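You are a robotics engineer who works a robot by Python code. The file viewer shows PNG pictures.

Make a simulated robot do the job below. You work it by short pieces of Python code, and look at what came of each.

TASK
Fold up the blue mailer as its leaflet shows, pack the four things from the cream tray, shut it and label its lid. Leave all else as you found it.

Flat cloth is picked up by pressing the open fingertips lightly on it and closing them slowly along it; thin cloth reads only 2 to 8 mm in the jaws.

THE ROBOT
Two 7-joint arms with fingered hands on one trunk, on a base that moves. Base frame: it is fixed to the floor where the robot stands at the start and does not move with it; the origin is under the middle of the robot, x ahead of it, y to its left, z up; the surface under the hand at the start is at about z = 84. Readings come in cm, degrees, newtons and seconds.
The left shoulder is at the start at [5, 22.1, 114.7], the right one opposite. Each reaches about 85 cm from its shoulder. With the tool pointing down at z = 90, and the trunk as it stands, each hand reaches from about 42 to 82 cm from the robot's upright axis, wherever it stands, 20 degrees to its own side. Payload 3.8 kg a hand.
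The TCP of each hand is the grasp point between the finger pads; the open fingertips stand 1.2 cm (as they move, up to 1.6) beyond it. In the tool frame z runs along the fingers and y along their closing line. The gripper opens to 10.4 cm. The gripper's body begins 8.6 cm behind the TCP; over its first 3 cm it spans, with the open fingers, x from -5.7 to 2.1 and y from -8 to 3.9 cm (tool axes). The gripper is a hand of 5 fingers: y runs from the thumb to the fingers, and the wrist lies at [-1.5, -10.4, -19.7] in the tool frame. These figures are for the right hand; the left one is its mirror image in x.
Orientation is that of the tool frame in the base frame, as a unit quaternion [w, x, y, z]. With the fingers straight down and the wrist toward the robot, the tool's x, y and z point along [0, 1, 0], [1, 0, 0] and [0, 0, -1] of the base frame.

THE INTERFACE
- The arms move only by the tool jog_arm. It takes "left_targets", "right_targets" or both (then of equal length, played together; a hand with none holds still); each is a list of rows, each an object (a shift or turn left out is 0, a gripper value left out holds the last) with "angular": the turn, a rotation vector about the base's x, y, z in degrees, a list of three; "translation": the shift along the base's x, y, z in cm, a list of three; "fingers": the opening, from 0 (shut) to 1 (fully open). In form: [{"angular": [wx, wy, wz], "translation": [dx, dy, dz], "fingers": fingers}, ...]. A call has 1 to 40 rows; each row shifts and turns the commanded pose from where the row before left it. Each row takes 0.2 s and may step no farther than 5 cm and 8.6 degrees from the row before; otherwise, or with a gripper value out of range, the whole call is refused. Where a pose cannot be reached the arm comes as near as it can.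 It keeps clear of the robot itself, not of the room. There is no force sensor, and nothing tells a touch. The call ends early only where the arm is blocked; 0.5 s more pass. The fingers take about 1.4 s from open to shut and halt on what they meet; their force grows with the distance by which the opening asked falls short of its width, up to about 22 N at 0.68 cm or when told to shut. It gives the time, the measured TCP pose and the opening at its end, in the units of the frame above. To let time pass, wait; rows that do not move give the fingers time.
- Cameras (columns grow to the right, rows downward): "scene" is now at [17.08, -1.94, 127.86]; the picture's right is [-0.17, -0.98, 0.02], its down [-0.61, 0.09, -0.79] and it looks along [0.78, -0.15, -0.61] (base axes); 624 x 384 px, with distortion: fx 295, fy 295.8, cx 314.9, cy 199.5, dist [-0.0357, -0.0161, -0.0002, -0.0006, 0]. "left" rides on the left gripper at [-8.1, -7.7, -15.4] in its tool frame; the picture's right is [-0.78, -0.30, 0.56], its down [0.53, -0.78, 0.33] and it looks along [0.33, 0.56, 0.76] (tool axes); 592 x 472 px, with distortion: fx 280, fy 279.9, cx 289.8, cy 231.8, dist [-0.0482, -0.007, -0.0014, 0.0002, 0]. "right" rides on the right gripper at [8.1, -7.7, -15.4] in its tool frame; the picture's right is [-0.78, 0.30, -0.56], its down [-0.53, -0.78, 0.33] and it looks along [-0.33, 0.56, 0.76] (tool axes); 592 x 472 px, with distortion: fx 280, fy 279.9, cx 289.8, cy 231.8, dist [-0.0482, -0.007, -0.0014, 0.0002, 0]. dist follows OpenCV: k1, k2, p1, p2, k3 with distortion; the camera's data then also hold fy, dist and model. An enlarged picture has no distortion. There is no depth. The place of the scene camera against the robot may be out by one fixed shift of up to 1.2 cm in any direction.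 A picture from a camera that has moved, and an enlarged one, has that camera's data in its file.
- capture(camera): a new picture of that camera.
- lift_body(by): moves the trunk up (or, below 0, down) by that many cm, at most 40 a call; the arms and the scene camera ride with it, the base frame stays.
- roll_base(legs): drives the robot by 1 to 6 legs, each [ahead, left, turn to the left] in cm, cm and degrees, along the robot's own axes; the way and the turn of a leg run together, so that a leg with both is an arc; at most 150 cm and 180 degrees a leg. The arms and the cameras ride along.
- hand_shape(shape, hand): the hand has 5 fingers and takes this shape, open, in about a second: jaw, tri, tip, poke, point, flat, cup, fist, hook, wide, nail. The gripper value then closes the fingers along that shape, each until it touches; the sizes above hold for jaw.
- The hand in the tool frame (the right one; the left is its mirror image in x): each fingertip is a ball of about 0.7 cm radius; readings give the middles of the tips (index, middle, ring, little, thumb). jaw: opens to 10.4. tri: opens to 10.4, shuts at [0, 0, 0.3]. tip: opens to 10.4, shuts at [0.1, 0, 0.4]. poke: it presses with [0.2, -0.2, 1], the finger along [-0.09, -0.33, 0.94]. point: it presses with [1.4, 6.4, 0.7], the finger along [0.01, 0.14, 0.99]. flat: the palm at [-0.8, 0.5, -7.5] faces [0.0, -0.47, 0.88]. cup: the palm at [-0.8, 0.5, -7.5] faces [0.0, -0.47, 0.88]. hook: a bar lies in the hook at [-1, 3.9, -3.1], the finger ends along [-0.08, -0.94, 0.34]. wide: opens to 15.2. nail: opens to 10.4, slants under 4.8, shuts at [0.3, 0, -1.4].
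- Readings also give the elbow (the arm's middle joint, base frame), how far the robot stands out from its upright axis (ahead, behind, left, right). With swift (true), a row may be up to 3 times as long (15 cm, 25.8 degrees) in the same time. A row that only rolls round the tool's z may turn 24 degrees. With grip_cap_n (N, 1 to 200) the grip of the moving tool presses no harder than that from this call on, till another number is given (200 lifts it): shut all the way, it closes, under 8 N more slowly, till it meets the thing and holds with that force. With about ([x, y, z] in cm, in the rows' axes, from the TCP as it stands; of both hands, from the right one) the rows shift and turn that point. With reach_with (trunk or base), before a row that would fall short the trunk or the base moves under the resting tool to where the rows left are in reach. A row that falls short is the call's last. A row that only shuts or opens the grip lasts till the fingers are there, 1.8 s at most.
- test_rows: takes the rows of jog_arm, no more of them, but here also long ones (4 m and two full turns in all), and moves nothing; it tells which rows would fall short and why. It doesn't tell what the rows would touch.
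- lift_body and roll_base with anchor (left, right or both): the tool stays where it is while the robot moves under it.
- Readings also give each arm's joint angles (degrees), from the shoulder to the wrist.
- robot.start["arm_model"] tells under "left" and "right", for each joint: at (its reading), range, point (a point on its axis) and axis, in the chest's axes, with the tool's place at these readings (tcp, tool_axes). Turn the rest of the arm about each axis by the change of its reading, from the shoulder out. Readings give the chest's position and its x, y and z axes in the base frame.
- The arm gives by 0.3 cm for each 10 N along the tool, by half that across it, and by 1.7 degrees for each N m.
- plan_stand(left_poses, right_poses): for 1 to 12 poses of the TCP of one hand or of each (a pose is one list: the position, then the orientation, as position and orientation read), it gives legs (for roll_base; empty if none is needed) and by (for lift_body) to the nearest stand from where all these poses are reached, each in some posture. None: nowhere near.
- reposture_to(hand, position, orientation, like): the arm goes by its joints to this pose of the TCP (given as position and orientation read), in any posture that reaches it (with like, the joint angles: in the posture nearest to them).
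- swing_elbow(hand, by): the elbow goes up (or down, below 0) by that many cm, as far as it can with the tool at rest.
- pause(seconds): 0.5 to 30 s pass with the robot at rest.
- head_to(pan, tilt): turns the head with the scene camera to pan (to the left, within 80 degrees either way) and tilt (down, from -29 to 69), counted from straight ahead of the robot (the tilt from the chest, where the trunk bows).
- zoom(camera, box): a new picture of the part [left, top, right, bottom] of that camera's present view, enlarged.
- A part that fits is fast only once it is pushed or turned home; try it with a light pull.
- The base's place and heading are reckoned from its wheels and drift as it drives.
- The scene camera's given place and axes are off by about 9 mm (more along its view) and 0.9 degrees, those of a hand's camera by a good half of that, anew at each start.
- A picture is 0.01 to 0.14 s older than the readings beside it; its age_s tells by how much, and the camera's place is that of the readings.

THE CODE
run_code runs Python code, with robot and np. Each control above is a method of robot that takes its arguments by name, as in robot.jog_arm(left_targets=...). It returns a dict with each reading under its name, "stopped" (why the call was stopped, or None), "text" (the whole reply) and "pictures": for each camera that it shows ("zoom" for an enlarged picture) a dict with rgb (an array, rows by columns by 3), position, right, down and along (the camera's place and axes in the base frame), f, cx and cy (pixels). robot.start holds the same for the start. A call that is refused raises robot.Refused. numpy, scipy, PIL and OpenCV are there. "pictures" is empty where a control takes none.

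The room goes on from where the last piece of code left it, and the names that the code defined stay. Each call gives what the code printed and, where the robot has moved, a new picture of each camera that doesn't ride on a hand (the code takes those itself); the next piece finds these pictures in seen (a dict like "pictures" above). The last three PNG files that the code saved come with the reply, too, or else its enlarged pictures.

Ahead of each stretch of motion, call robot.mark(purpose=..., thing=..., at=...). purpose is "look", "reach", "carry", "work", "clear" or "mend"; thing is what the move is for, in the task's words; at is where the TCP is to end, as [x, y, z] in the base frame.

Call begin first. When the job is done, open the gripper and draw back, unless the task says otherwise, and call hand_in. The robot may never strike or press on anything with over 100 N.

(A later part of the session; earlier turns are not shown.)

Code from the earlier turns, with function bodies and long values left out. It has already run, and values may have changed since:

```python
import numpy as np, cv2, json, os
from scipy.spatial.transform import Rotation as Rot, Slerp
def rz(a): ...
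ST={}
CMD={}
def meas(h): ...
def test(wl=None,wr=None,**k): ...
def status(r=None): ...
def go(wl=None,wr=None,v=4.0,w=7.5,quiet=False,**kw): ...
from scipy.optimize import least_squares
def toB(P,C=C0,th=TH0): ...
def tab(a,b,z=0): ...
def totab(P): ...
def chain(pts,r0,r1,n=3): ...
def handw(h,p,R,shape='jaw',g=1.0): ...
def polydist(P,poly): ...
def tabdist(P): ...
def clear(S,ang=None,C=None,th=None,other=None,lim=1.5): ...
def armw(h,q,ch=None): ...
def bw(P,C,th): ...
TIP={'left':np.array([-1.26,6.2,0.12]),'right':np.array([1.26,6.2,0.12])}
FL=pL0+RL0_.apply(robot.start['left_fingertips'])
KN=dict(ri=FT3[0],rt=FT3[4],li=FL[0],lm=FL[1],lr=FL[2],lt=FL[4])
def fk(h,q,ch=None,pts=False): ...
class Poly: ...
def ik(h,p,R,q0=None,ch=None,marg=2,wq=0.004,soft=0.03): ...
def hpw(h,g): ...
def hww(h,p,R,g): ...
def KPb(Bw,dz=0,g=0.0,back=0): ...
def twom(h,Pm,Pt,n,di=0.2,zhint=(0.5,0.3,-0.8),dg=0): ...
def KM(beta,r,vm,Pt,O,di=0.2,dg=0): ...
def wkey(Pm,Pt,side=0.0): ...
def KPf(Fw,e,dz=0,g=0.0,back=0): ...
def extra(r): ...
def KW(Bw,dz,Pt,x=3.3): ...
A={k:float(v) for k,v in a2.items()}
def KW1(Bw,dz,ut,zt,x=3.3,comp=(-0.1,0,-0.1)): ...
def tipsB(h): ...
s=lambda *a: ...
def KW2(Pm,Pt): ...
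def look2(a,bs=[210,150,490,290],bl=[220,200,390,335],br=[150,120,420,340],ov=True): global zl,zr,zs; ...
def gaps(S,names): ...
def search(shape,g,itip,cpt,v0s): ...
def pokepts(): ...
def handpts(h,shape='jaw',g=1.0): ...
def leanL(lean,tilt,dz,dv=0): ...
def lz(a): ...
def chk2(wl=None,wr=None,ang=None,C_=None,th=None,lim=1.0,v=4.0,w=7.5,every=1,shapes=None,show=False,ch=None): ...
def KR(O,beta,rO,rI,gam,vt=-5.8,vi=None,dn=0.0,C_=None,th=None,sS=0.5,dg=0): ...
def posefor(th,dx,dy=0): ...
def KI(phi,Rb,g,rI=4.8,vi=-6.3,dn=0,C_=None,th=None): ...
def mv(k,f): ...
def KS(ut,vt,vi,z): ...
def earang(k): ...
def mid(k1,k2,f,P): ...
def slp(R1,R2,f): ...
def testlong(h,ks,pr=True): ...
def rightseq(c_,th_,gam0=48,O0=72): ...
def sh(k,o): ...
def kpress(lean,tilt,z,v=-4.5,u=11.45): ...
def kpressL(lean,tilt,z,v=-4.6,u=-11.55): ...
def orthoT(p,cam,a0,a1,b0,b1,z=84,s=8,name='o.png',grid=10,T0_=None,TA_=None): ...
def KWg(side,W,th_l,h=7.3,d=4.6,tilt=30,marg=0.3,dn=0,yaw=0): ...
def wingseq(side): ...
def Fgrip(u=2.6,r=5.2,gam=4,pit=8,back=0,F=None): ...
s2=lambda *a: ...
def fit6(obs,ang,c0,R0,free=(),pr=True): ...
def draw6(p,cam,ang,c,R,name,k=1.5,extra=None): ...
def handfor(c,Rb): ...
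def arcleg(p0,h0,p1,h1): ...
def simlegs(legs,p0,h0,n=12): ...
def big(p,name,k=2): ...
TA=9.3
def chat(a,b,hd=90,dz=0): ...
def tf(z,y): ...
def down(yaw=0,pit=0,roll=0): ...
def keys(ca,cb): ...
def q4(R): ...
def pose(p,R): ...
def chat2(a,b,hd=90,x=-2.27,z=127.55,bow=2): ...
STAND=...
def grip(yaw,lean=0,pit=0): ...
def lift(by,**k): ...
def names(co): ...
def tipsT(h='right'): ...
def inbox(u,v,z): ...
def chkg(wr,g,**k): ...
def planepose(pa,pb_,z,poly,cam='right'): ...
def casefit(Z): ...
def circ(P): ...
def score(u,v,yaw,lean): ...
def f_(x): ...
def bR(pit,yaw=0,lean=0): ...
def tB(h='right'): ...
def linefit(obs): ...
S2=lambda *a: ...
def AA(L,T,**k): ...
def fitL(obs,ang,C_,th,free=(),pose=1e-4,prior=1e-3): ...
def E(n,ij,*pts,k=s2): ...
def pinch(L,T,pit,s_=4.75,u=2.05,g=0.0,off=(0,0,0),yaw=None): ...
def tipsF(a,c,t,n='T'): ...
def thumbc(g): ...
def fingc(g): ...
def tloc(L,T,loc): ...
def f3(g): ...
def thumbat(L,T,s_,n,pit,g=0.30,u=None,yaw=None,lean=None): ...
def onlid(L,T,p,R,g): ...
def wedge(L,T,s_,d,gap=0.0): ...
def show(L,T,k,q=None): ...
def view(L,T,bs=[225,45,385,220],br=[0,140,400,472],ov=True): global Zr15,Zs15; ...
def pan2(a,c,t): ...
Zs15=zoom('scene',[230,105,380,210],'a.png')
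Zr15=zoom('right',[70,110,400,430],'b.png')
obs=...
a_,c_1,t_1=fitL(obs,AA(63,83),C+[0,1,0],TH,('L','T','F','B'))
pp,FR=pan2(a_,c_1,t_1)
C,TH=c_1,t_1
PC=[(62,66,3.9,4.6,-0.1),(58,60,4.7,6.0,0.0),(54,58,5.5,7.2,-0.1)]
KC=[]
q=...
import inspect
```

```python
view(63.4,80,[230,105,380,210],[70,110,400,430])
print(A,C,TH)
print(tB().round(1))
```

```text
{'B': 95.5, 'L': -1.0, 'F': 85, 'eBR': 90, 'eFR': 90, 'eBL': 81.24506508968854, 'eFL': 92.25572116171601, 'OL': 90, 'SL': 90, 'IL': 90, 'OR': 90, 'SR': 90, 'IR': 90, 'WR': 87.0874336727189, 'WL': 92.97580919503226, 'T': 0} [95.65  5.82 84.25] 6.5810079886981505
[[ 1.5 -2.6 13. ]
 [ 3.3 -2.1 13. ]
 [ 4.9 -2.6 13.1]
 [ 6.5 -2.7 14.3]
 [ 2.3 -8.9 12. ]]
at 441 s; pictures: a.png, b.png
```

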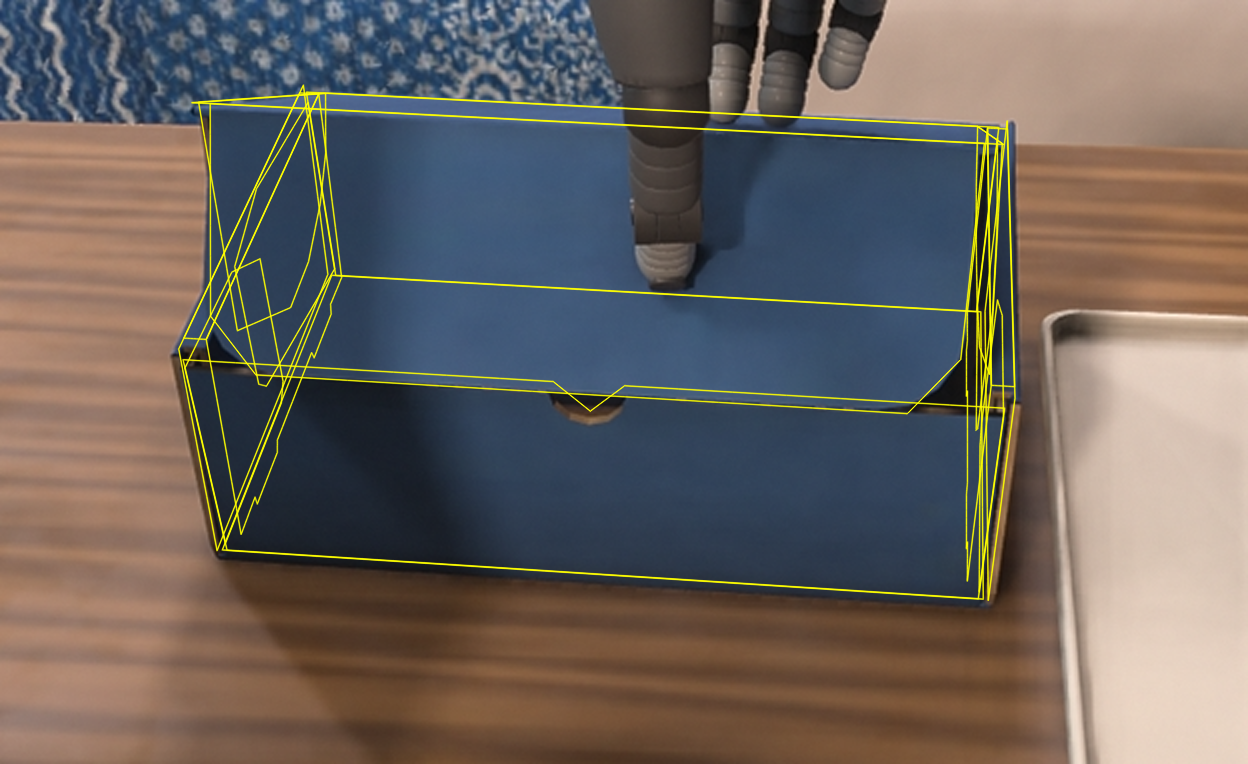

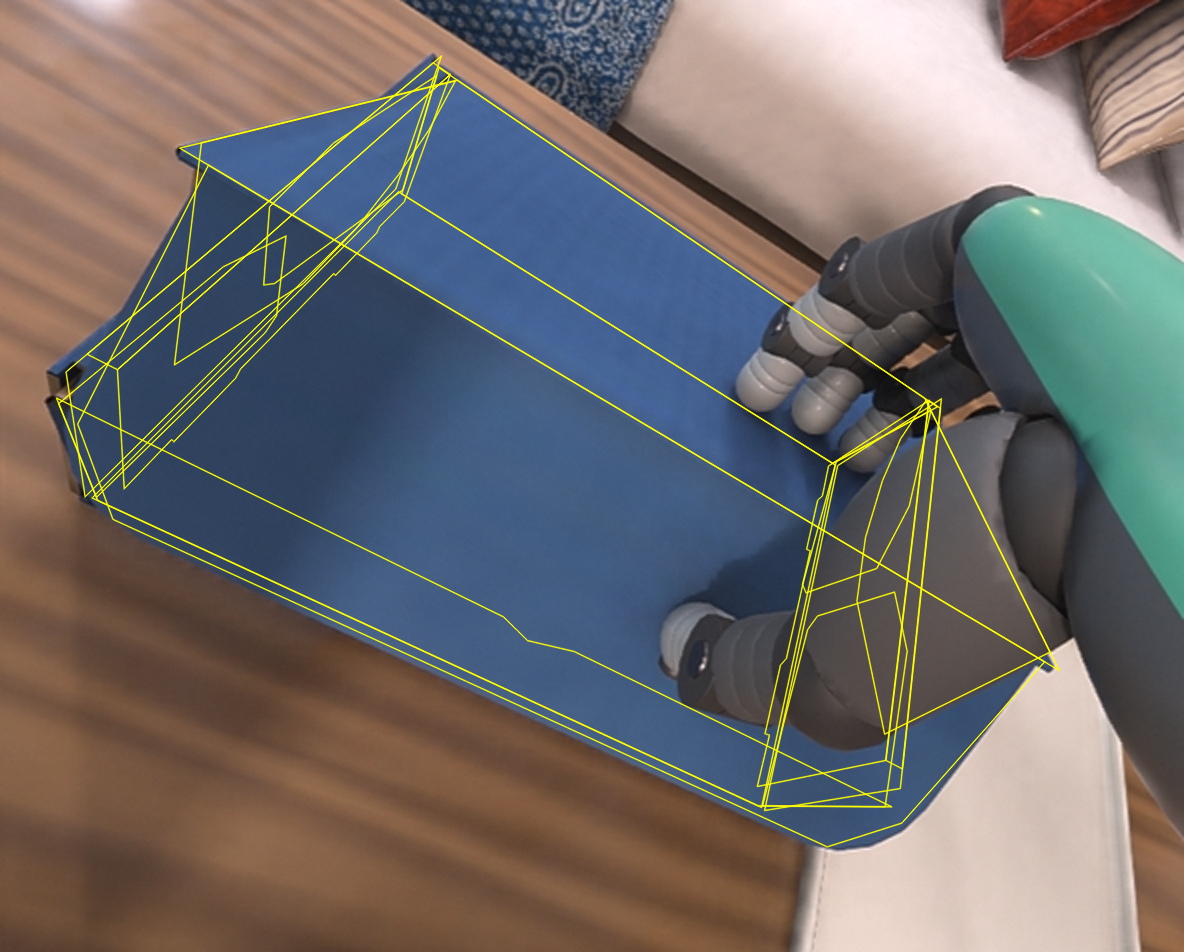

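```python
robot.mark(purpose='work',thing='tuck flap of the mailer lid',at=[float(x) for x in KC[2][0]])
r=go(None,[(*KC[0],3),(*KC[1],3),(*KC[2],3)],grip_cap_n=22)
view(54,58,[230,85,380,210],[70,110,400,430])
print(tB().round(1))
```

```text
left [ 65.09 -48.28  78.71] err [ 0.05 -0.01  0.15] rot err [-0.1 -0.   0. ] w 0.0 J [15.0, 110.0, -95.2, 129.5, -74.7, -70.2, 159.0] elb [61.86, -69.56, 121.76]
right [97.79  1.77 98.35] err [-0.08 -0.01 -0.06] rot err [ 0.  -0.2 -0.2] w 10.44 J [99.3, -6.7, -77.6, 29.5, 66.1, -74.2, 40.2] elb [122.45, -29.45, 116.14]
t 443.6 chest [112.17, -64.19, 115.41] base [112.43, -65.19, 99.1] stopped None
[[  1.    1.2  12.8]
 [  2.7   1.6  12.5]
 [  4.3   1.7  12.9]
 [  5.8   1.6  14.7]
 [  1.6 -10.6  15.2]]
at 444 s; pictures: scene, a.png, b.png
```

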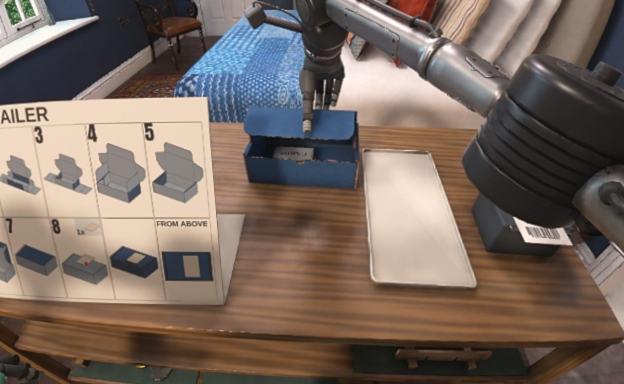

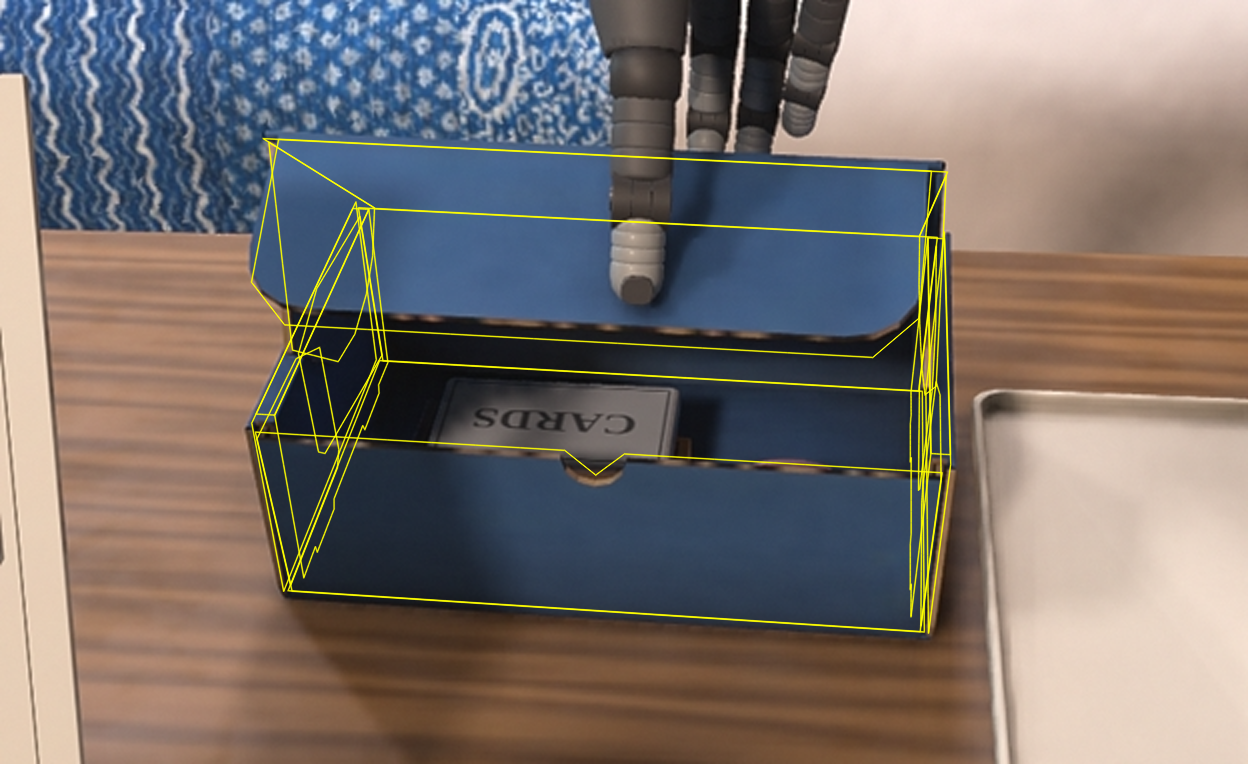

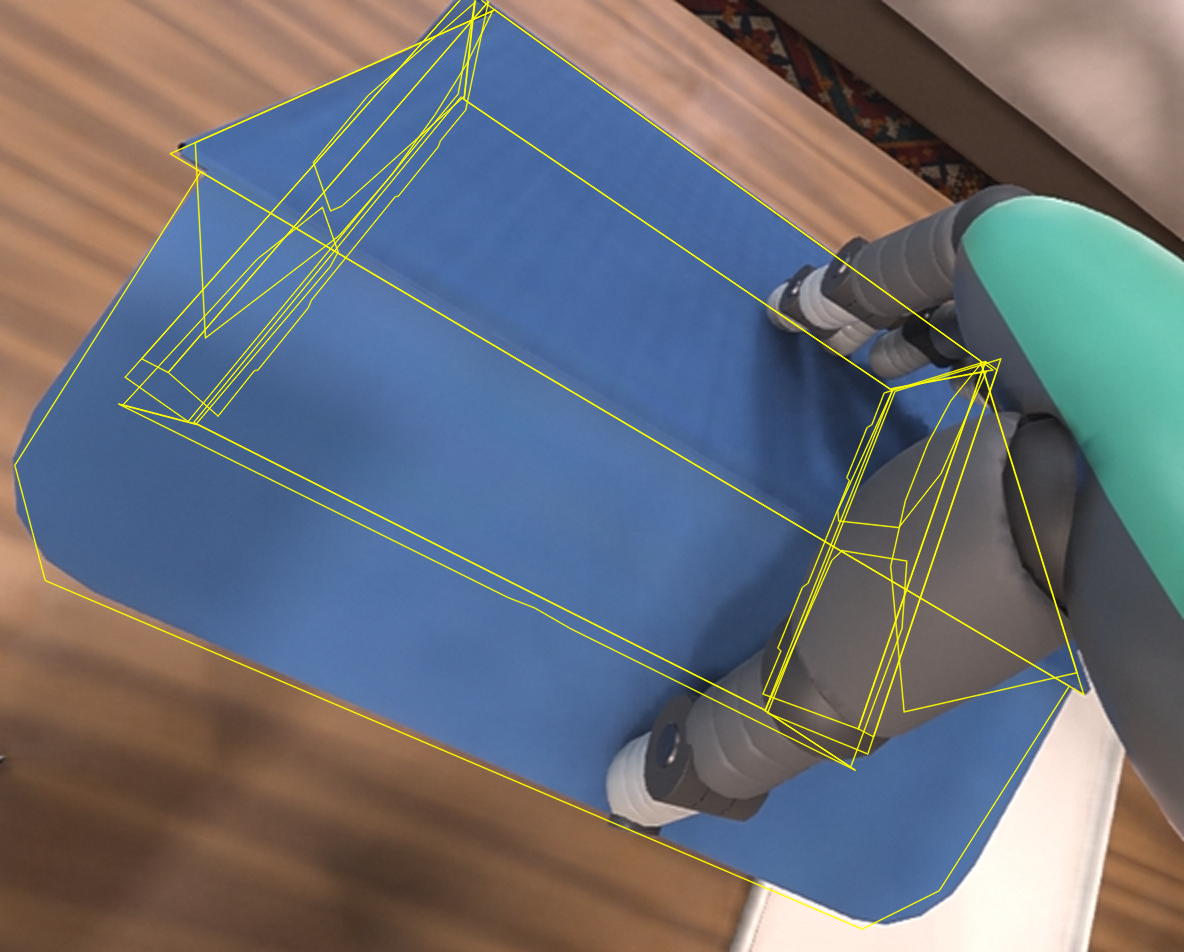

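```python
obs=[('scene',Zs15,E('Fo',1,(283,595))+E('Fo',0,(935,636))+E('Fo',2,(247,431))+E('To',(3,4),(400,313),(800,333))+E('L',3,(264,135))+E('L',2,(944,164))),
('right',Zr15,E('To',(3,4),(100,594),(400,722),(800,893))+E('L',3,(180,148))+E('Ko',(0,1),(500,327),(750,478))+E('Lo',(0,1),(600,80),(800,222))+E('Lo',(0,3),(300,92),(400,50)))]
a_,c_,t_=fitL(obs,AA(54,55),C,TH,('L','T','F','B'))
p,R=meas('right');print(onlid(54,55,p,R,0.697).round(2))
print(onlid(a_['L']+a_['B']-90,a_['T'],p,R,0.697).round(2))
```

```text
C [[ 67.27 -20.49   0.25]] th 6.9 {'L': 48.1, 'T': 57.4, 'F': 87.1, 'B': 95.2} Labs 53.3 res [ 0.3  0.1 -0.5 -0.   0.3  0.1 -0.  -0.1  0.  -0.   0.1  0.  -0.1 -0.  -0.  -0.  -0.1  0.  -0.  -0.1 -0.   0.1  0.1]
[[ 0.93  7.18 -0.09]
 [ 2.65  7.23 -0.14]
 [ 4.29  7.2   0.07]]
[[ 0.93  7.17 -0.18]
 [ 2.65  7.22 -0.24]
 [ 4.29  7.19 -0.02]]
at 444 s; pictures: none, as the robot has not moved
```

```python
for (L_,T_),k in zip([(54,80),(54,105),(60,104),(68,101)],KC[3:]): print(L_,T_,onlid(L_,T_,*k)[:2].round(2).tolist())
robot.mark(purpose='work',thing='tuck flap of the mailer lid',at=[float(x) for x in KC[4][0]])
r=go(None,[(*KC[3],3),(*KC[4],4)],grip_cap_n=22)
view(54,105,[230,85,380,210],[70,110,400,430])
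print(tB().round(1))
```

```text
54 80 [[1.02, 7.03, -0.2], [2.74, 7.1, -0.25]]
54 105 [[1.05, 6.92, -0.26], [2.77, 7.0, -0.3]]
60 104 [[1.05, 6.92, -0.25], [2.77, 7.0, -0.3]]
68 101 [[1.05, 6.92, -0.25], [2.77, 7.0, -0.3]]
left [ 65.1  -48.3   78.72] err [ 0.06 -0.03  0.16] rot err [-0.1 -0.   0. ] w 0.0 J [15.0, 110.4, -95.2, 129.8, -74.8, -70.3, 159.1] elb [61.81, -69.69, 122.21]
right [97.77  2.79 96.86] err [ 0.   -0.16 -0.01] rot err [-0.3 -0.1 -0.1] w 9.6 J [97.3, 6.7, -86.8, 57.5, 54.3, -65.0, 60.7] elb [129.0, -27.61, 114.3]
t 445.6 chest [112.22, -64.24, 115.1] base [112.43, -65.19, 99.1] stopped None
[[ 1.   1.1 12.3]
 [ 2.7  1.9 12.7]
 [ 4.4  1.5 12.9]
 [ 5.9  1.5 14.2]
 [ 1.8 -8.5 11.8]]
at 446 s; pictures: scene, a.png, b.png
```

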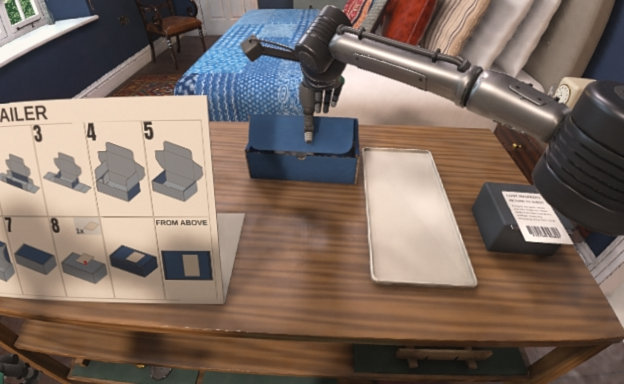

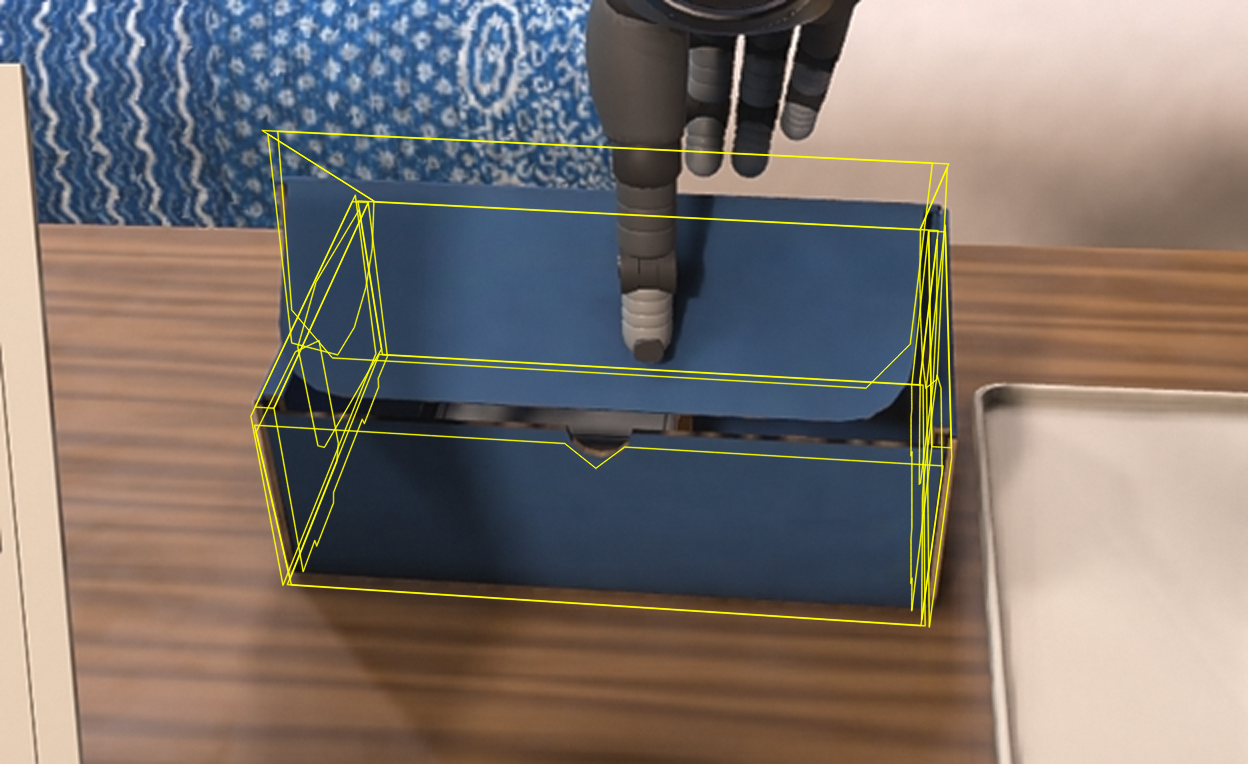

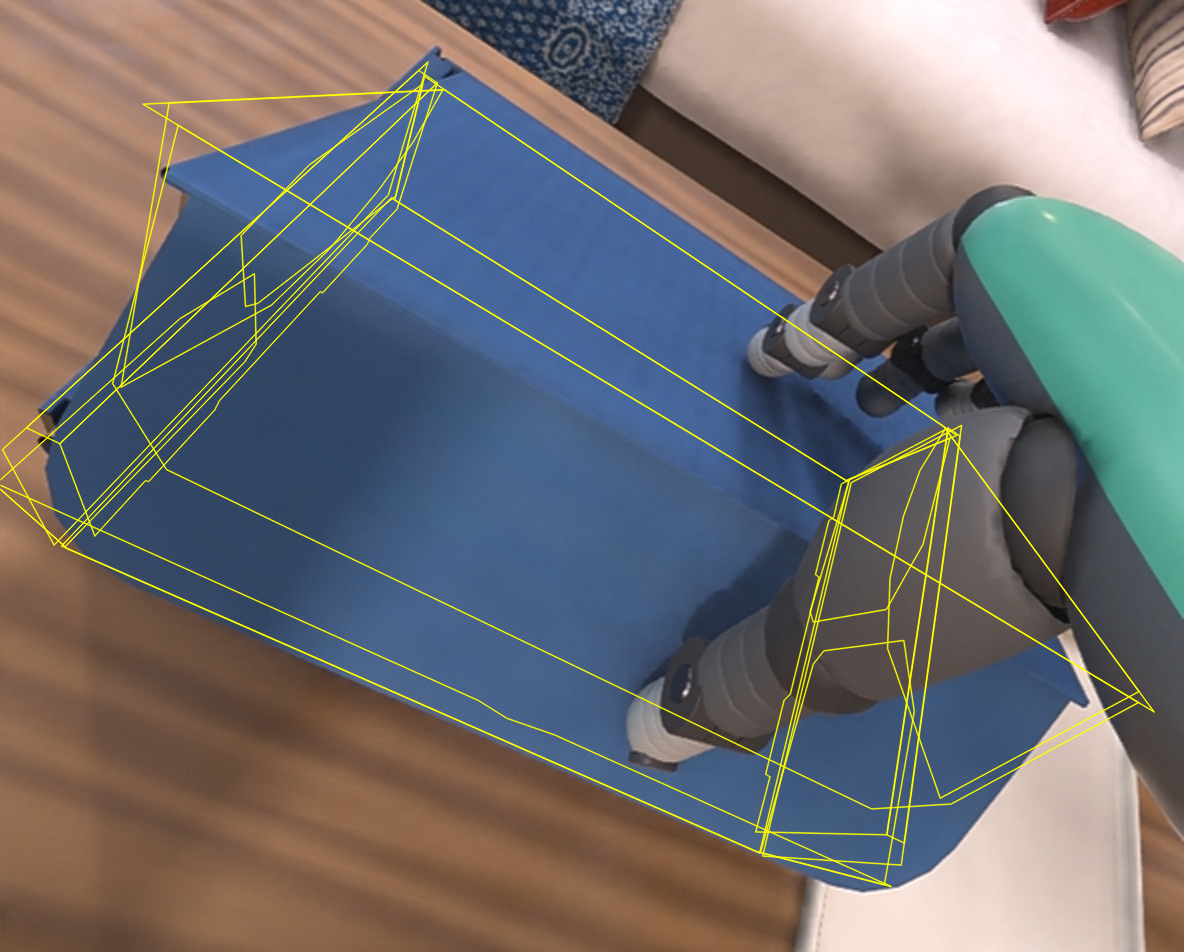

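```python
print(np.array(ST['right_fingertips']).round(2), thumbc(0.479), fingc(0.479))
obs=[('scene',Zs15,E('Fo',1,(290,570))+E('Fo',0,(935,607))+E('Fo',2,(252,408))+E('Fo',6,(955,440))+E('To',(3,4),(400,402),(800,420))+E('L',3,(276,180))+E('L',2,(944,209))),
('right',Zr15,E('To',(3,4),(120,577),(400,700),(800,874))+E('L',3,(163,174))+E('L',2,(1086,703))+E('Ko',(0,1),(500,366),(750,512))+E('Lo',(0,1),(600,157),(750,258))+E('Lo',(0,3),(250,138),(350,105)))]
a_,c_,t_=fitL(obs,AA(61,85),C,TH,('L','T','F','B'))
print(r['text'][:1500])
```

```text
[[ 0.63  4.29  0.72]
 [-1.1   5.11  0.33]
 [-2.74  4.75 -0.02]
 [-4.17  4.8  -1.49]
 [-0.01 -5.28  0.39]] [ 0.03 -4.37  0.27] [-0.25  4.32  0.38]
C [[ 67.35 -19.32   0.25]] th 7.2 {'L': 57.2, 'T': 77.5, 'F': 87.1, 'B': 94.6} Labs 61.9 res [ 0.4  0.1 -0.4  0.   0.5 -0.  -0.3  0.1 -0.  -0.1 -0.1 -0.   0.   0.  -0.1 -0.   0.1 -0.   0.   0.1 -0.  -0.1 -0.1 -0.   0.   0.   0.1]
time: 445.6
left_position: [65.1, -48.3, 78.72]
left_orientation: [-0.044, -0.155, 0.95, 0.266]
left_width: 0.0
left_shape: jaw
left_fingertips: [[-0.71, 0.4, 0.38], [1.1, 0.28, 0.35], [2.73, 0.31, 0.03], [4.17, 0.63, -1.29], [0.16, -0.29, 0.25]]
left_joint angles: [15.0, 110.4, -95.2, 129.8, -74.8, -70.3, 159.1]
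left_elbow: [61.81, -69.69, 122.21]
right_position: [97.77, 2.79, 96.86]
right_orientation: [-0.037, -0.067, 0.996, 0.042]
right_width: 9.6
right_shape: wide
right_fingertips: [[0.63, 4.29, 0.72], [-1.1, 5.11, 0.33], [-2.74, 4.75, -0.02], [-4.17, 4.8, -1.49], [-0.01, -5.28, 0.39]]
right_joint angles: [97.3, 6.7, -86.8, 57.5, 54.3, -65.0, 60.7]
right_elbow: [129.0, -27.61, 114.3]
right joints allow a turn about the tool's z of: [40.0, -70.0]
trunk travel left (down, up): [-22.4, 23.2]
robot x, y, heading: [112.43, -65.19, 99.1]
stands out: [76.6, 36.9, 56.7, 33.1]
chest position: [112.22, -64.24, 115.1]
chest axes: [[-0.1593, 0.9771, -0.1412], [-0.987, -0.1609, -0.0001], [-0.0228, 0.1393, 0.99]]
head pan, tilt: [3.0, 36.1]
at 446 s; pictures: none, as the robot has not moved
```

```python
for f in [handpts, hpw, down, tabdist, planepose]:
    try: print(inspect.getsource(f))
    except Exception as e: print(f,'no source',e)
for k,v in STAND.items(): print(k,totab(np.array(v)).round(1).tolist())
print(type(TIP), TIP if not isinstance(TIP,dict) else {k:np.round(v,2).tolist() for k,v in TIP.items()})
print(type(FL),FL if not hasattr(FL,'shape') or FL.size<40 else FL.shape)
print(type(KN),KN)
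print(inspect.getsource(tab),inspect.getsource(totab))
```

```text
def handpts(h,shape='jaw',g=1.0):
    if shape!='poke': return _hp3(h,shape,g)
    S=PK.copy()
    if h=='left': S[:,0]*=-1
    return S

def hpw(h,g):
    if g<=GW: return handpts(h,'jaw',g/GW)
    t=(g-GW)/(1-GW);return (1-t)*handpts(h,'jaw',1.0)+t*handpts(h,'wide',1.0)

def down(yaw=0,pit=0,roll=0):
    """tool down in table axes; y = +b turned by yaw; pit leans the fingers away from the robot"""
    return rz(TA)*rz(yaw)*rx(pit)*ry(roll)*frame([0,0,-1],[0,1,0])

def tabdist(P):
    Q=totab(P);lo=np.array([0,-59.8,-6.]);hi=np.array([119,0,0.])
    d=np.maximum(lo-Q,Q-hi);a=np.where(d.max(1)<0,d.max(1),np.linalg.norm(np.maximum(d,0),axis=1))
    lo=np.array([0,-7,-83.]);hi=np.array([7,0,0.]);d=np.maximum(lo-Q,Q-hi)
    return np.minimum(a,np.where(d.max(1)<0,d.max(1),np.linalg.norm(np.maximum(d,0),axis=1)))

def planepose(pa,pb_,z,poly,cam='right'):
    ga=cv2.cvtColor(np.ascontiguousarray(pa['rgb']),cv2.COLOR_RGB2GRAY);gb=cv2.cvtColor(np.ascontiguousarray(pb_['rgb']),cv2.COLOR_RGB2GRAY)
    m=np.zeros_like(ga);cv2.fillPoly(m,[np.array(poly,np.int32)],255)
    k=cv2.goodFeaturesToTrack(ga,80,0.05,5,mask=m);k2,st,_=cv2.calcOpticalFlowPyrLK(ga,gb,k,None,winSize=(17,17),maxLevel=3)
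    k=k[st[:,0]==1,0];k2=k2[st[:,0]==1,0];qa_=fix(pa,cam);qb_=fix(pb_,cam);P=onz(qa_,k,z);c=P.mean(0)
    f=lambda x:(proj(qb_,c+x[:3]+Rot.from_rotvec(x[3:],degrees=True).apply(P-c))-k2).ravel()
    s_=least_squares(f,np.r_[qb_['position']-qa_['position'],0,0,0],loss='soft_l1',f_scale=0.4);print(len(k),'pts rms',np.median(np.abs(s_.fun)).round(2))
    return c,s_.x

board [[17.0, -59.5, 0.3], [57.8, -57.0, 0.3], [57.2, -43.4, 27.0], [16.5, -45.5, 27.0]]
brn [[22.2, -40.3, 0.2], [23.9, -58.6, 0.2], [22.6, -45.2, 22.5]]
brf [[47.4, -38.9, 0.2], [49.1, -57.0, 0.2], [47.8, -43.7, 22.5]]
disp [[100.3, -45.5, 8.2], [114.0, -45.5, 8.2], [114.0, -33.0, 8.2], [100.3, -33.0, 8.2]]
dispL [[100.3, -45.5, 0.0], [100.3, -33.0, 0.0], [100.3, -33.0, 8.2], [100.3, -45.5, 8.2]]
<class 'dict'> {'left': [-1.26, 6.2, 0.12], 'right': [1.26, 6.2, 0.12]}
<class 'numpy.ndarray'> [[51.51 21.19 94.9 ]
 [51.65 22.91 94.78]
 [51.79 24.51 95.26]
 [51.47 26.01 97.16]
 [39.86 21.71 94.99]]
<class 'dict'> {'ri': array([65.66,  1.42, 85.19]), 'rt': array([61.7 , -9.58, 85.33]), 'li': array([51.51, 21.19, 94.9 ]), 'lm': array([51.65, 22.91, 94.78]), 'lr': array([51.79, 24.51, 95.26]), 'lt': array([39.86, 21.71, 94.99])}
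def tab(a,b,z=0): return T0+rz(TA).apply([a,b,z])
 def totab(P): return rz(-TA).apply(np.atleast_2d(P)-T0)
at 446 s; pictures: none, as the robot has not moved
```

```python
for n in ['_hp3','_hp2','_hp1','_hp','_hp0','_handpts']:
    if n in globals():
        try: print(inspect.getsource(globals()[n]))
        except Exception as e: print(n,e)
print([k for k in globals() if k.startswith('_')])
print(handpts('left','jaw',0.0).round(1)[[0,3,6,9,10,19,40,43,46,49]+list(range(50,66))])
```

```text
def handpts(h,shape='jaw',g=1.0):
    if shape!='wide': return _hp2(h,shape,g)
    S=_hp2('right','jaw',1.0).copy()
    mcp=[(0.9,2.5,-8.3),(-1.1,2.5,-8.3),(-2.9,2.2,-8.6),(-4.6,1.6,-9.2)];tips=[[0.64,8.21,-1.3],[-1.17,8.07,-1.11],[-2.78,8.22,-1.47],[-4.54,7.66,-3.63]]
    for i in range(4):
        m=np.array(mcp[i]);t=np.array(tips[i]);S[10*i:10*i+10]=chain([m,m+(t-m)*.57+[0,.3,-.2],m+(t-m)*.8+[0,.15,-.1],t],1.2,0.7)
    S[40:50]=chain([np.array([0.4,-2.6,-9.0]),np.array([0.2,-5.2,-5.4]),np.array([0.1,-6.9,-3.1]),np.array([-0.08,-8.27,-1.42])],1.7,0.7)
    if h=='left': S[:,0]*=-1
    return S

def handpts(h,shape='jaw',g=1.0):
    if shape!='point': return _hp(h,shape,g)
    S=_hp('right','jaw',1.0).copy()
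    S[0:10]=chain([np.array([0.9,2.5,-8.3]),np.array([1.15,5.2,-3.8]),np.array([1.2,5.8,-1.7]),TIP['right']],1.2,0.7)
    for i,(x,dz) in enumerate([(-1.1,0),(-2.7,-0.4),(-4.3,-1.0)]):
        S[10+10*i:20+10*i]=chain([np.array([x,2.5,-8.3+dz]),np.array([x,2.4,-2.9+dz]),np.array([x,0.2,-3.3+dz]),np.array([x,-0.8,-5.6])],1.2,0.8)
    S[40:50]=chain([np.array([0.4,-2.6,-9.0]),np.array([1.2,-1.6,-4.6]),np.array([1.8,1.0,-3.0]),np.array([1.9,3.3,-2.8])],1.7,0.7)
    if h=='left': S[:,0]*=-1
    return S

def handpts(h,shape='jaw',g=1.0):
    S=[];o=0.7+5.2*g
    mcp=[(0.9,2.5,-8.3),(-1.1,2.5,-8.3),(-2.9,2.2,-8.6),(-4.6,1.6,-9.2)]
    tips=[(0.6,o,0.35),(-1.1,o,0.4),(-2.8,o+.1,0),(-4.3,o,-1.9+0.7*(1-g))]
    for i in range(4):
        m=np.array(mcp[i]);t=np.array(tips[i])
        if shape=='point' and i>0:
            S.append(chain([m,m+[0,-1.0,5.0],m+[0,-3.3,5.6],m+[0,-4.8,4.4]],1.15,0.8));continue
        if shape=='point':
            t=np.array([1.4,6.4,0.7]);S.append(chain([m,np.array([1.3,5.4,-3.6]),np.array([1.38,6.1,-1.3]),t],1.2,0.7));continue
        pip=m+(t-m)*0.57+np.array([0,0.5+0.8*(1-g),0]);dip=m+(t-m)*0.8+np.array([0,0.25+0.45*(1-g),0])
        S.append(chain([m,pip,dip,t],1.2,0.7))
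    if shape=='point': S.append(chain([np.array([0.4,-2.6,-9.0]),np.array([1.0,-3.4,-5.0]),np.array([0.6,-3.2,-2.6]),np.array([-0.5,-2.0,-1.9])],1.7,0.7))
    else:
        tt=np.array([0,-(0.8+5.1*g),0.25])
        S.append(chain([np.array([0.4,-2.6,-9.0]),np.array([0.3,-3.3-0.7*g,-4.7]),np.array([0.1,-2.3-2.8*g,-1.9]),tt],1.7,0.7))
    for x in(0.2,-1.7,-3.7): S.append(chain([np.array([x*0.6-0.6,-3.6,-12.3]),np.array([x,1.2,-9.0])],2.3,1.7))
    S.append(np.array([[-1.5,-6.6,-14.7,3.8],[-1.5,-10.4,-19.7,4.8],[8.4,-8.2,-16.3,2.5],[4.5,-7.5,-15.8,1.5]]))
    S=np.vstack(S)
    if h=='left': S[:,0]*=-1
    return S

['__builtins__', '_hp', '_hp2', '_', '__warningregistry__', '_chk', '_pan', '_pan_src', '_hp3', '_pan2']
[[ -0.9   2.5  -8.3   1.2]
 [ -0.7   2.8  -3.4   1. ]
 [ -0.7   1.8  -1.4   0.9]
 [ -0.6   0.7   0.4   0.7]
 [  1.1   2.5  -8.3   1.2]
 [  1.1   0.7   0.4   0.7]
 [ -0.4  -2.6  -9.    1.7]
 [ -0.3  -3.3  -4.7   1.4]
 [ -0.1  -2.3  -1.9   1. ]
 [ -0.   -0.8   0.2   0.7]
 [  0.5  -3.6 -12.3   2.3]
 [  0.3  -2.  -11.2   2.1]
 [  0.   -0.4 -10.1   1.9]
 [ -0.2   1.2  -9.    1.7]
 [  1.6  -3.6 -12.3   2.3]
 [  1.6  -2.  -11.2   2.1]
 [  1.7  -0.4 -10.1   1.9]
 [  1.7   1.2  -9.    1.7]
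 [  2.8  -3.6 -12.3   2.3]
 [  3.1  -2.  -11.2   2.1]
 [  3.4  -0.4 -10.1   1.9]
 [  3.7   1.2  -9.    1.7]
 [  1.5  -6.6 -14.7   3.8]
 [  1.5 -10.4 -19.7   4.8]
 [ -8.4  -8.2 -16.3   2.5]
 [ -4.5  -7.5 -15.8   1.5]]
at 446 s; pictures: none, as the robot has not moved
```

```python
A.update(B=94.8,F=87);C=c_.copy();TH=t_
_hp4=handpts
FLT=np.array([[0.9,10.4,-4.0],[-1.1,10.6,-3.9],[-3.0,10.3,-4.2],[-5.2,8.6,-5.6],[4.2,2.5,-1.9]])
def handpts(h,shape='jaw',g=1.0):
    if shape!='flat': return _hp4(h,shape,g)
    S=_hp4('right','jaw',1.0).copy()
    mcp=[(0.9,2.5,-8.3),(-1.1,2.5,-8.3),(-2.9,2.2,-8.6),(-4.6,1.6,-9.2)]
    for i in range(4):
        m=np.array(mcp[i]);t=FLT[i];S[10*i:10*i+10]=chain([m,m+(t-m)*.57,m+(t-m)*.8,t],1.2,0.7)
    m=np.array([0.4,-2.6,-9.0]);t=FLT[4];S[40:50]=chain([m,m+(t-m)*.5+[0.8,-0.5,0],m+(t-m)*.8+[0.4,-0.2,0],t],1.7,0.7)
    if h=='left': S[:,0]*=-1
    return S
pl,Rl=meas('left');print(totab(pl).round(1),(rz(-TA)*Rl).as_matrix().round(2))
print('flat now:',clear(handw('left',pl,Rl,'flat'),None,lim=8))
pr,Rr=meas('right');SR=np.vstack([hww('right',pr,Rr,0.6),armw('right',np.array(ST['right_joint angles']))])
def lpose(u,v,z,pit,yaw,lean=0):
    R=bR(pit,yaw,lean);return inbox(u,v,z+0.25)-R.apply(FLT[1]*[-1,1,1]),R
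for u in(-2.2,):
  for pit in (5,15):
    for yaw in(-10,0,10,20):
        p,R=lpose(u,-8.0,8.25,pit,yaw)
        for q0 in ([15,110,-95,130,-75,-70,159],[30,30,-30,110,0,-70,20]):
            q,e1,e2=ik('left',p,R,np.array(q0,float));S=np.vstack([handw('left',p,R,'flat'),armw('left',q)])
            print(u,pit,yaw,totab(p).round(1),q.round(0),round(e1,2),round(e2,1),'elb',totab(fk('left',q,None,True)[2][3]).round(0),clear(S,AA(52,70),C,TH,SR,4))
```

```text
[[ 28.4 -68.9  -5.3]] [[-0.99 -0.14 -0.08]
 [-0.16  0.84  0.51]
 [ 0.    0.52 -0.85]]
flat now: table:3.5(idx9) board:3.6(mid9) brn:4.6(mid9)
-2.2 5 -10 [[ 63.8 -37.5   3.7]] [ 125.   34. -145.   95.  -35.    7.  170.] 2.01 24.3 elb [[ 35. -65.  40.]] board:-2.5(arm) brf:-0.2(arm) F:0.0(mid9) T:1.5(lit4) hand:2.0(idx5)
-2.2 5 -10 [[ 63.8 -37.5   3.7]] [ 36.  17. -29. 108.  15. -84.  22.] 0.0 0.0 elb [[ 43. -73.   7.]] board:-1.0(wrist) F:0.0(mid9) T:1.5(lit4) hand:2.0(idx5)
-2.2 5 0 [[ 65.6 -37.5   3.7]] [ 71.  37. -72. 107.  31. -78.  66.] 0.01 0.0 elb [[ 35. -66.  20.]] board:2.4(wrist) F:0.0(mid9) T:1.8(lit5) hand:1.6(idx4)
-2.2 5 0 [[ 65.6 -37.5   3.7]] [ 37.  11. -31. 107.   4. -89.  31.] 0.0 0.0 elb [[ 46. -72.   6.]] board:2.4(wrist) F:0.0(mid9) T:1.8(lit5) hand:1.6(idx4)
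-2.2 5 10 [[ 67.4 -37.2   3.7]] [ 68.  29. -70. 103.  25. -88.  73.] 0.01 0.0 elb [[ 39. -64.  18.]] board:3.5(arm) F:0.0(mid9) T:2.1(idx3) hand:1.2(idx3)
-2.2 5 10 [[ 67.4 -37.2   3.7]] [ 38.   5. -33. 103.  -7. -93.  39.] 0.0 0.0 elb [[ 49. -72.   6.]] F:0.0(mid9) T:2.1(idx3) hand:1.2(idx3)
-2.2 5 20 [[ 69.1 -36.6   3.7]] [ 66.  20. -67.  97.  19. -96.  78.] 0.01 0.0 elb [[ 43. -64.  17.]] board:3.9(arm) F:0.0(mid9) T:1.8(idx2) hand:0.7(idx3)
-2.2 5 20 [[ 69.1 -36.6   3.7]] [ 40.  -1. -35.  97. -15. -97.  48.] 0.0 0.0 elb [[ 52. -71.   7.]] F:0.0(mid9) T:1.8(idx2) hand:0.7(idx3)
-2.2 15 -10 [[ 64.  -36.5   2. ]] [ 75.  46. -84. 111.  24. -58.  69.] 0.01 0.1 elb [[ 31. -68.  22.]] table:3.8(thumb9) board:-1.4(wrist) F:0.0(mid9) T:2.3(lit5) hand:2.4(idx6)
-2.2 15 -10 [[ 64.  -36.5   2. ]] [ 30.  20. -30. 111.   9. -70.  25.] 0.0 0.0 elb [[ 42. -76.   6.]] table:3.8(thumb9) board:-1.4(wrist) F:0.0(mid9) T:2.3(lit5) hand:2.4(idx6)
-2.2 15 0 [[ 65.6 -36.5   2. ]] [ 70.  39. -79. 109.  18. -71.  75.] 0.01 0.0 elb [[ 34. -66.  19.]] table:3.8(thumb9) board:2.2(wrist) F:0.0(mid9) T:2.6(lit6) hand:2.1(idx5)
-2.2 15 0 [[ 65.6 -36.5   2. ]] [ 30.  14. -33. 109.  -4. -76.  35.] 0.0 0.0 elb [[ 45. -75.   5.]] table:3.8(thumb9) board:2.2(wrist) F:0.0(mid9) T:2.6(lit6) hand:2.1(idx5)
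-2.2 15 10 [[ 67.2 -36.2   2. ]] [ 66.  30. -75. 105.  12. -83.  79.] 0.0 0.0 elb [[ 38. -65.  17.]] table:3.8(thumb9) board:3.6(arm) F:0.0(mid9) T:2.8(lit8) hand:1.7(idx4)
-2.2 15 10 [[ 67.2 -36.2   2. ]] [ 32.   7. -36. 105. -16. -82.  43.] 0.0 0.0 elb [[ 48. -74.   5.]] table:3.8(thumb9) F:0.0(mid9) T:2.8(lit8) hand:1.7(idx4)
-2.2 15 20 [[ 68.8 -35.7   2. ]] [ 64.  21. -72.  98.   7. -93.  82.] 0.0 0.0 elb [[ 42. -64.  15.]] table:3.8(thumb9) F:0.0(mid9) T:2.7(idx3) hand:1.4(idx3)
-2.2 15 20 [[ 68.8 -35.7   2. ]] [ 35.   1. -39.  98. -24. -88.  52.] 0.0 0.0 elb [[ 51. -73.   6.]] table:3.8(thumb9) F:0.0(mid9) T:2.7(idx3) hand:1.4(idx3)
at 446 s; pictures: none, as the robot has not moved
```

```python
def rigid(L,T,s_,g,gap=-0.15,n=0.85,**k):
    f=lambda x:[onlid(L,T,*thumbat(L,T,s_,n,x[0],g,**k))[:,2].min()-gap]
    x=least_squares(f,[0.]).x;return thumbat(L,T,s_,n,x[0],g,**k),x[0]
for g in (0.45,0.52,0.62):
    q=None
    for L_,T_,s_ in [(56,72,4.6),(52,68,4.8),(52,90,4.7),(52,108,4.6),(60,106,4.5),(67,102,4.3)]:
        k,pit=rigid(L_,T_,s_,g);print('pit',round(pit,1),end=' ');q=show(L_,T_,k,q)
    print()
```

```text
pit 3.0 56 72 g 0.45 [[ 1.8 -5.2 14.3]] [ 99.   7. -85.  58.  57. -68.  58.] 0.0 fing [[1.1, 4.2, -0.1], [2.8, 4.2, -0.2]] L:-0.2(mid9) T:0.0(thumb9)
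pit -1.0 52 68 g 0.45 [[ 1.8 -4.9 15.3]] [100.   3. -83.  50.  62. -70.  52.] 0.0 fing [[1.1, 3.8, -0.1], [2.8, 3.9, -0.1]] L:-0.2(mid9) T:0.0(thumb9)
pit 4.9 52 90 g 0.45 [[ 1.8 -4.  14.2]] [ 98.   6. -85.  56.  56. -66.  58.] 0.0 fing [[1.1, 5.0, -0.1], [2.8, 5.1, -0.1]] L:-0.2(mid9) T:0.0(thumb9)
pit 5.0 52 108 g 0.45 [[ 1.8 -2.9 13.3]] [ 98.   4. -86.  51.  56. -63.  56.] 0.0 fing [[1.1, 6.5, -0.1], [2.8, 6.5, -0.1]] L:-0.2(mid9) T:0.0(thumb9)
pit 12.2 60 106 g 0.45 [[ 1.8 -3.7 11.9]] [ 96.  10. -89.  64.  45. -61.  67.] 0.0 fing [[1.1, 6.3, -0.1], [2.8, 6.4, -0.2]] L:-0.2(mid9) T:0.0(thumb9)
pit 17.5 67 102 g 0.45 [[ 1.8 -4.3 10.8]] [ 94.  13. -91.  71.  36. -61.  76.] 0.0 fing [[1.1, 6.1, -0.1], [2.8, 6.2, -0.2]] F:1.0(thumb9) L:-0.2(mid9) T:0.0(thumb9)

pit -1.7 56 72 g 0.52 [[ 1.8 -4.6 13.9]] [ 99.   2. -83.  48.  62. -69.  51.] 0.0 fing [[1.0, 5.4, -0.1], [2.8, 5.5, -0.2]] L:-0.2(mid9) T:0.0(thumb9)
pit -5.7 52 68 g 0.52 [[ 1.8 -4.4 14.9]] [100.  -3. -81.  37.  66. -71.  44.] 0.0 fing [[1.0, 5.1, -0.1], [2.8, 5.2, -0.1]] L:-0.2(mid9) T:0.0(thumb9)
pit -0.8 52 90 g 0.52 [[ 1.8 -3.5 13.8]] [ 98.   0. -83.  43.  61. -67.  49.] 0.0 fing [[1.0, 6.4, -0.1], [2.8, 6.4, -0.2]] L:-0.2(mid9) T:0.0(thumb9)
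pit -0.7 52 108 g 0.52 [[ 1.8 -2.3 12.9]] [ 98.  -3. -83.  36.  62. -64.  45.] 0.0 fing [[1.0, 7.8, -0.1], [2.8, 7.9, -0.2]] L:-0.2(mid9) T:0.0(thumb9)
pit 6.6 60 106 g 0.52 [[ 1.8 -3.1 11.6]] [ 96.   6. -86.  54.  52. -62.  59.] 0.0 fing [[1.0, 7.7, -0.1], [2.8, 7.8, -0.2]] L:-0.2(mid9) T:0.0(thumb9)
pit 12.2 67 102 g 0.52 [[ 1.8 -3.7 10.5]] [ 94.  10. -89.  64.  44. -61.  68.] 0.0 fing [[1.0, 7.5, -0.1], [2.8, 7.5, -0.2]] F:1.0(thumb9) L:-0.2(mid9) T:-0.0(thumb9)

pit -6.6 56 72 g 0.62 [[ 1.8 -3.9 13.4]] [ 99.  -6. -80.  30.  65. -70.  41.] 0.01 fing [[1.0, 7.2, -0.1], [2.7, 7.2, -0.2]] L:-0.2(mid9) T:0.0(thumb9)
pit -10.6 52 68 g 0.62 [[ 1.8 -3.7 14.4]] [102. -15. -77.  12.  69. -70.  31.] 0.28 fing [[1.0, 6.8, -0.1], [2.7, 6.9, -0.1]] L:-0.2(mid9) T:0.0(thumb9)
pit -6.6 52 90 g 0.62 [[ 1.8 -2.7 13.2]] [100. -15. -78.  12.  67. -66.  32.] 0.07 fing [[1.0, 8.2, -0.1], [2.7, 8.2, -0.2]] L:-0.2(mid9) T:-0.0(thumb9)
pit -6.5 52 108 g 0.62 [[ 1.8 -1.6 12.3]] [ 99. -15. -79.  11.  67. -63.  31.] 0.47 fing [[1.0, 9.6, -0.1], [2.7, 9.7, -0.2]] L:-0.7(thumb3) T:-0.8(thumb4)
pit 0.9 60 106 g 0.62 [[ 1.8 -2.3 11.2]] [ 96.  -1. -83.  40.  59. -63.  49.] 0.01 fing [[1.0, 9.5, -0.1], [2.7, 9.6, -0.2]] L:-0.5(thumb3) T:-0.7(thumb4)
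pit 6.8 67 102 g 0.62 [[ 1.8 -2.9 10.2]] [ 94.   5. -86.  53.  51. -61.  59.] 0.0 fing [[1.0, 9.2, -0.1], [2.7, 9.3, -0.2]] F:1.0(thumb9) L:-0.3(thumb4) T:-0.5(thumb4)
at 446 s; pictures: none, as the robot has not moved
```

```python
MT=np.array([1.1,5.9,0.4])
def lhook(u,v,z,pit=30,yaw=8,lean=0):
    R=bR(pit,yaw,lean);return inbox(u,v,z+0.25)-R.apply(MT),R
KH=lhook(-3.3,-7.7,7.95);KS_=lhook(-3.3,-10.8,9.2)
print(totab(KH[0]).round(1),totab(KS_[0]).round(1))
k1,_=rigid(52,68,4.8,0.45)
qr,_,_=ik('right',*k1[:2]);SR=np.vstack([hww('right',*k1),armw('right',qr)])
for k in (KH,KS_):
    q,e1,e2=ik('left',*k,np.array([50,20,-55,105,0,-70,55.]));print(q.round(0),e1,clear(np.vstack([handw('left',*k,'jaw',1.0),armw('left',q)]),AA(52,68),C,TH,SR,4.5))
SH=tab(50.2,-88.2,30.7);WRI=np.array([1.5,-10.4,-19.7])
def wps(x):
    X=x.reshape(-1,6);return [(tab(*w[:3]),grip(w[3],w[5],w[4])) for w in X]
gs=[0,0,0.0,0.5,1.0]
def samp(x,n=4):
    K_=[meas('left')]+wps(x)+[KS_];out=[]
    for i in range(len(K_)-1):
        d=(K_[i+1][1]*K_[i][1].inv()).as_rotvec()
        for t in (np.arange(n)+1)/n: out.append((K_[i][0]*(1-t)+K_[i+1][0]*t,Rot.from_rotvec(d*t)*K_[i][1],gs[i]*(1-t)+gs[i+1]*t))
    return out
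def cost(x):
    P_=[(*meas('left'),0)]+samp(x);r=[]
    for i,(p,R,g) in enumerate(P_[1:]):
        S=handw('left',p,R,'jaw',g)[::3];S=np.vstack([S,handw('left',p,R,'jaw',g)[[9,19,39,49,62,63,64]]])
        r.append(3*max(0,3.5-(polydist(S[:,:3],STAND['board'])-S[:,3]).min()))
        r.append(3*max(0,2.5-(tabdist(S[:,:3])-S[:,3]).min()))
        w=p+R.apply(WRI);r.append(3*max(0,29.5-np.linalg.norm(w-SH)))
        r+=list(0.25*(p-P_[i][0]))+list(0.12*(R*P_[i][1].inv()).as_rotvec(degrees=True))
    return r
x0=np.array([[33,-66,4,-15,15,0],[48,-61,9,-40,0,0],[64,-52,8,-20,15,0.]]).ravel()
so=least_squares(cost,x0,max_nfev=40,diff_step=None,x_scale=5);print(so.x.reshape(-1,6).round(0),so.cost)
WLp=[(*k,g) for k,g in zip(wps(so.x)+[KS_],gs[1:])]
chk2(WLp,None,AA(62,78),lim=3.5,show=True,every=2)
```

```text
[[ 65.4 -32.1   5.6]] [[ 65.3 -35.2   6.8]]
[ 46.  25. -53. 105. -13. -74.  64.] 0.0004319567050805573 table:1.7(thumb9) board:2.8(arm) F:-0.1(mid9) T:0.5(idx2) WL:4.4(lit9) hand:3.2(idx2)
[ 44.  27. -53. 113. -13. -79.  63.] 0.0007396539233951836 table:3.0(thumb9) board:3.9(flange) F:2.0(idx9) T:1.6(idx4) hand:4.3(idx3)
[[ 36. -64.   2. -16.  12.  15.]
 [ 48. -62.  12. -48.  -5.  26.]
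 [ 61. -65.  16. -51. -31.  31.]] 111.34668297754236
0 left [ 66.1 -47.3  79.8] [ 15. 116. -92. 132. -78. -62. 163.] 
2 left [ 68.3 -45.5  82.2] [ 38. 125. -99. 136. -89. -35. 170.] IK0.2/1.9 
4 left [ 70.4 -43.6  84.6] [  65.  130. -103.  141.  -90.   -1.  170.] IK1.0/7.6 table:3.0(ring7)
6 left [ 73.4 -42.   87.5] [  89.  129. -106.  134.  -58.   34.  140.] table:3.0(ring9)
8 left [ 77.3 -40.6  90.9] [ 88. 120. -95. 135. -59.  46. 151.] board:3.5(lit3)
10 left [ 81.1 -39.3  94.2] [ 90. 108. -88. 132. -58.  59. 159.] 
12 left [ 86.4 -38.6  97. ] [ 26. 102. -20. 132. -52.  60. 170.] 
14 left [ 93.1 -38.7  99. ] [ -8. 135.  15. 131. -25.  50. 170.] 
16 left [ 96.5 -36.2  99.3] [-12. 145.  19. 128. -17.  44. 170.] IK0.4/3.6 
18 left [ 96.4 -31.3  97.8] [-12. 145.  16. 129. -19.  29. 170.] IK0.8/7.9 board:1.3(lit2)
20 left [ 96.3 -26.3  96.2] [-15. 145.  14. 129. -20.  13. 170.] IK1.3/12.7 board:-0.3(lit0)
22 left [ 96.3 -21.4  94.7] [-29. 145.  33. 129.  64. -33.  91.] board:-0.1(palm)
24 left [ 96.2 -16.4  93.1] [-45. 144.  44. 126.  41. -52. 108.] board:0.9(palm)
26 left [ 96.1 -11.5  91.6] [-64. 145.  55. 119.  24. -69. 112.] IK0.2/0.9 board:2.8(flange) T:1.6(idx9)
27 left [96.1 -9.  90.8] [-64. 145.  53. 117.  18. -67. 117.] IK1.7/5.9 table:3.0(thumb9) F:2.0(idx9) T:-0.8(idx9) hand:3.0(idx6)
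at 446 s; pictures: none, as the robot has not moved
```

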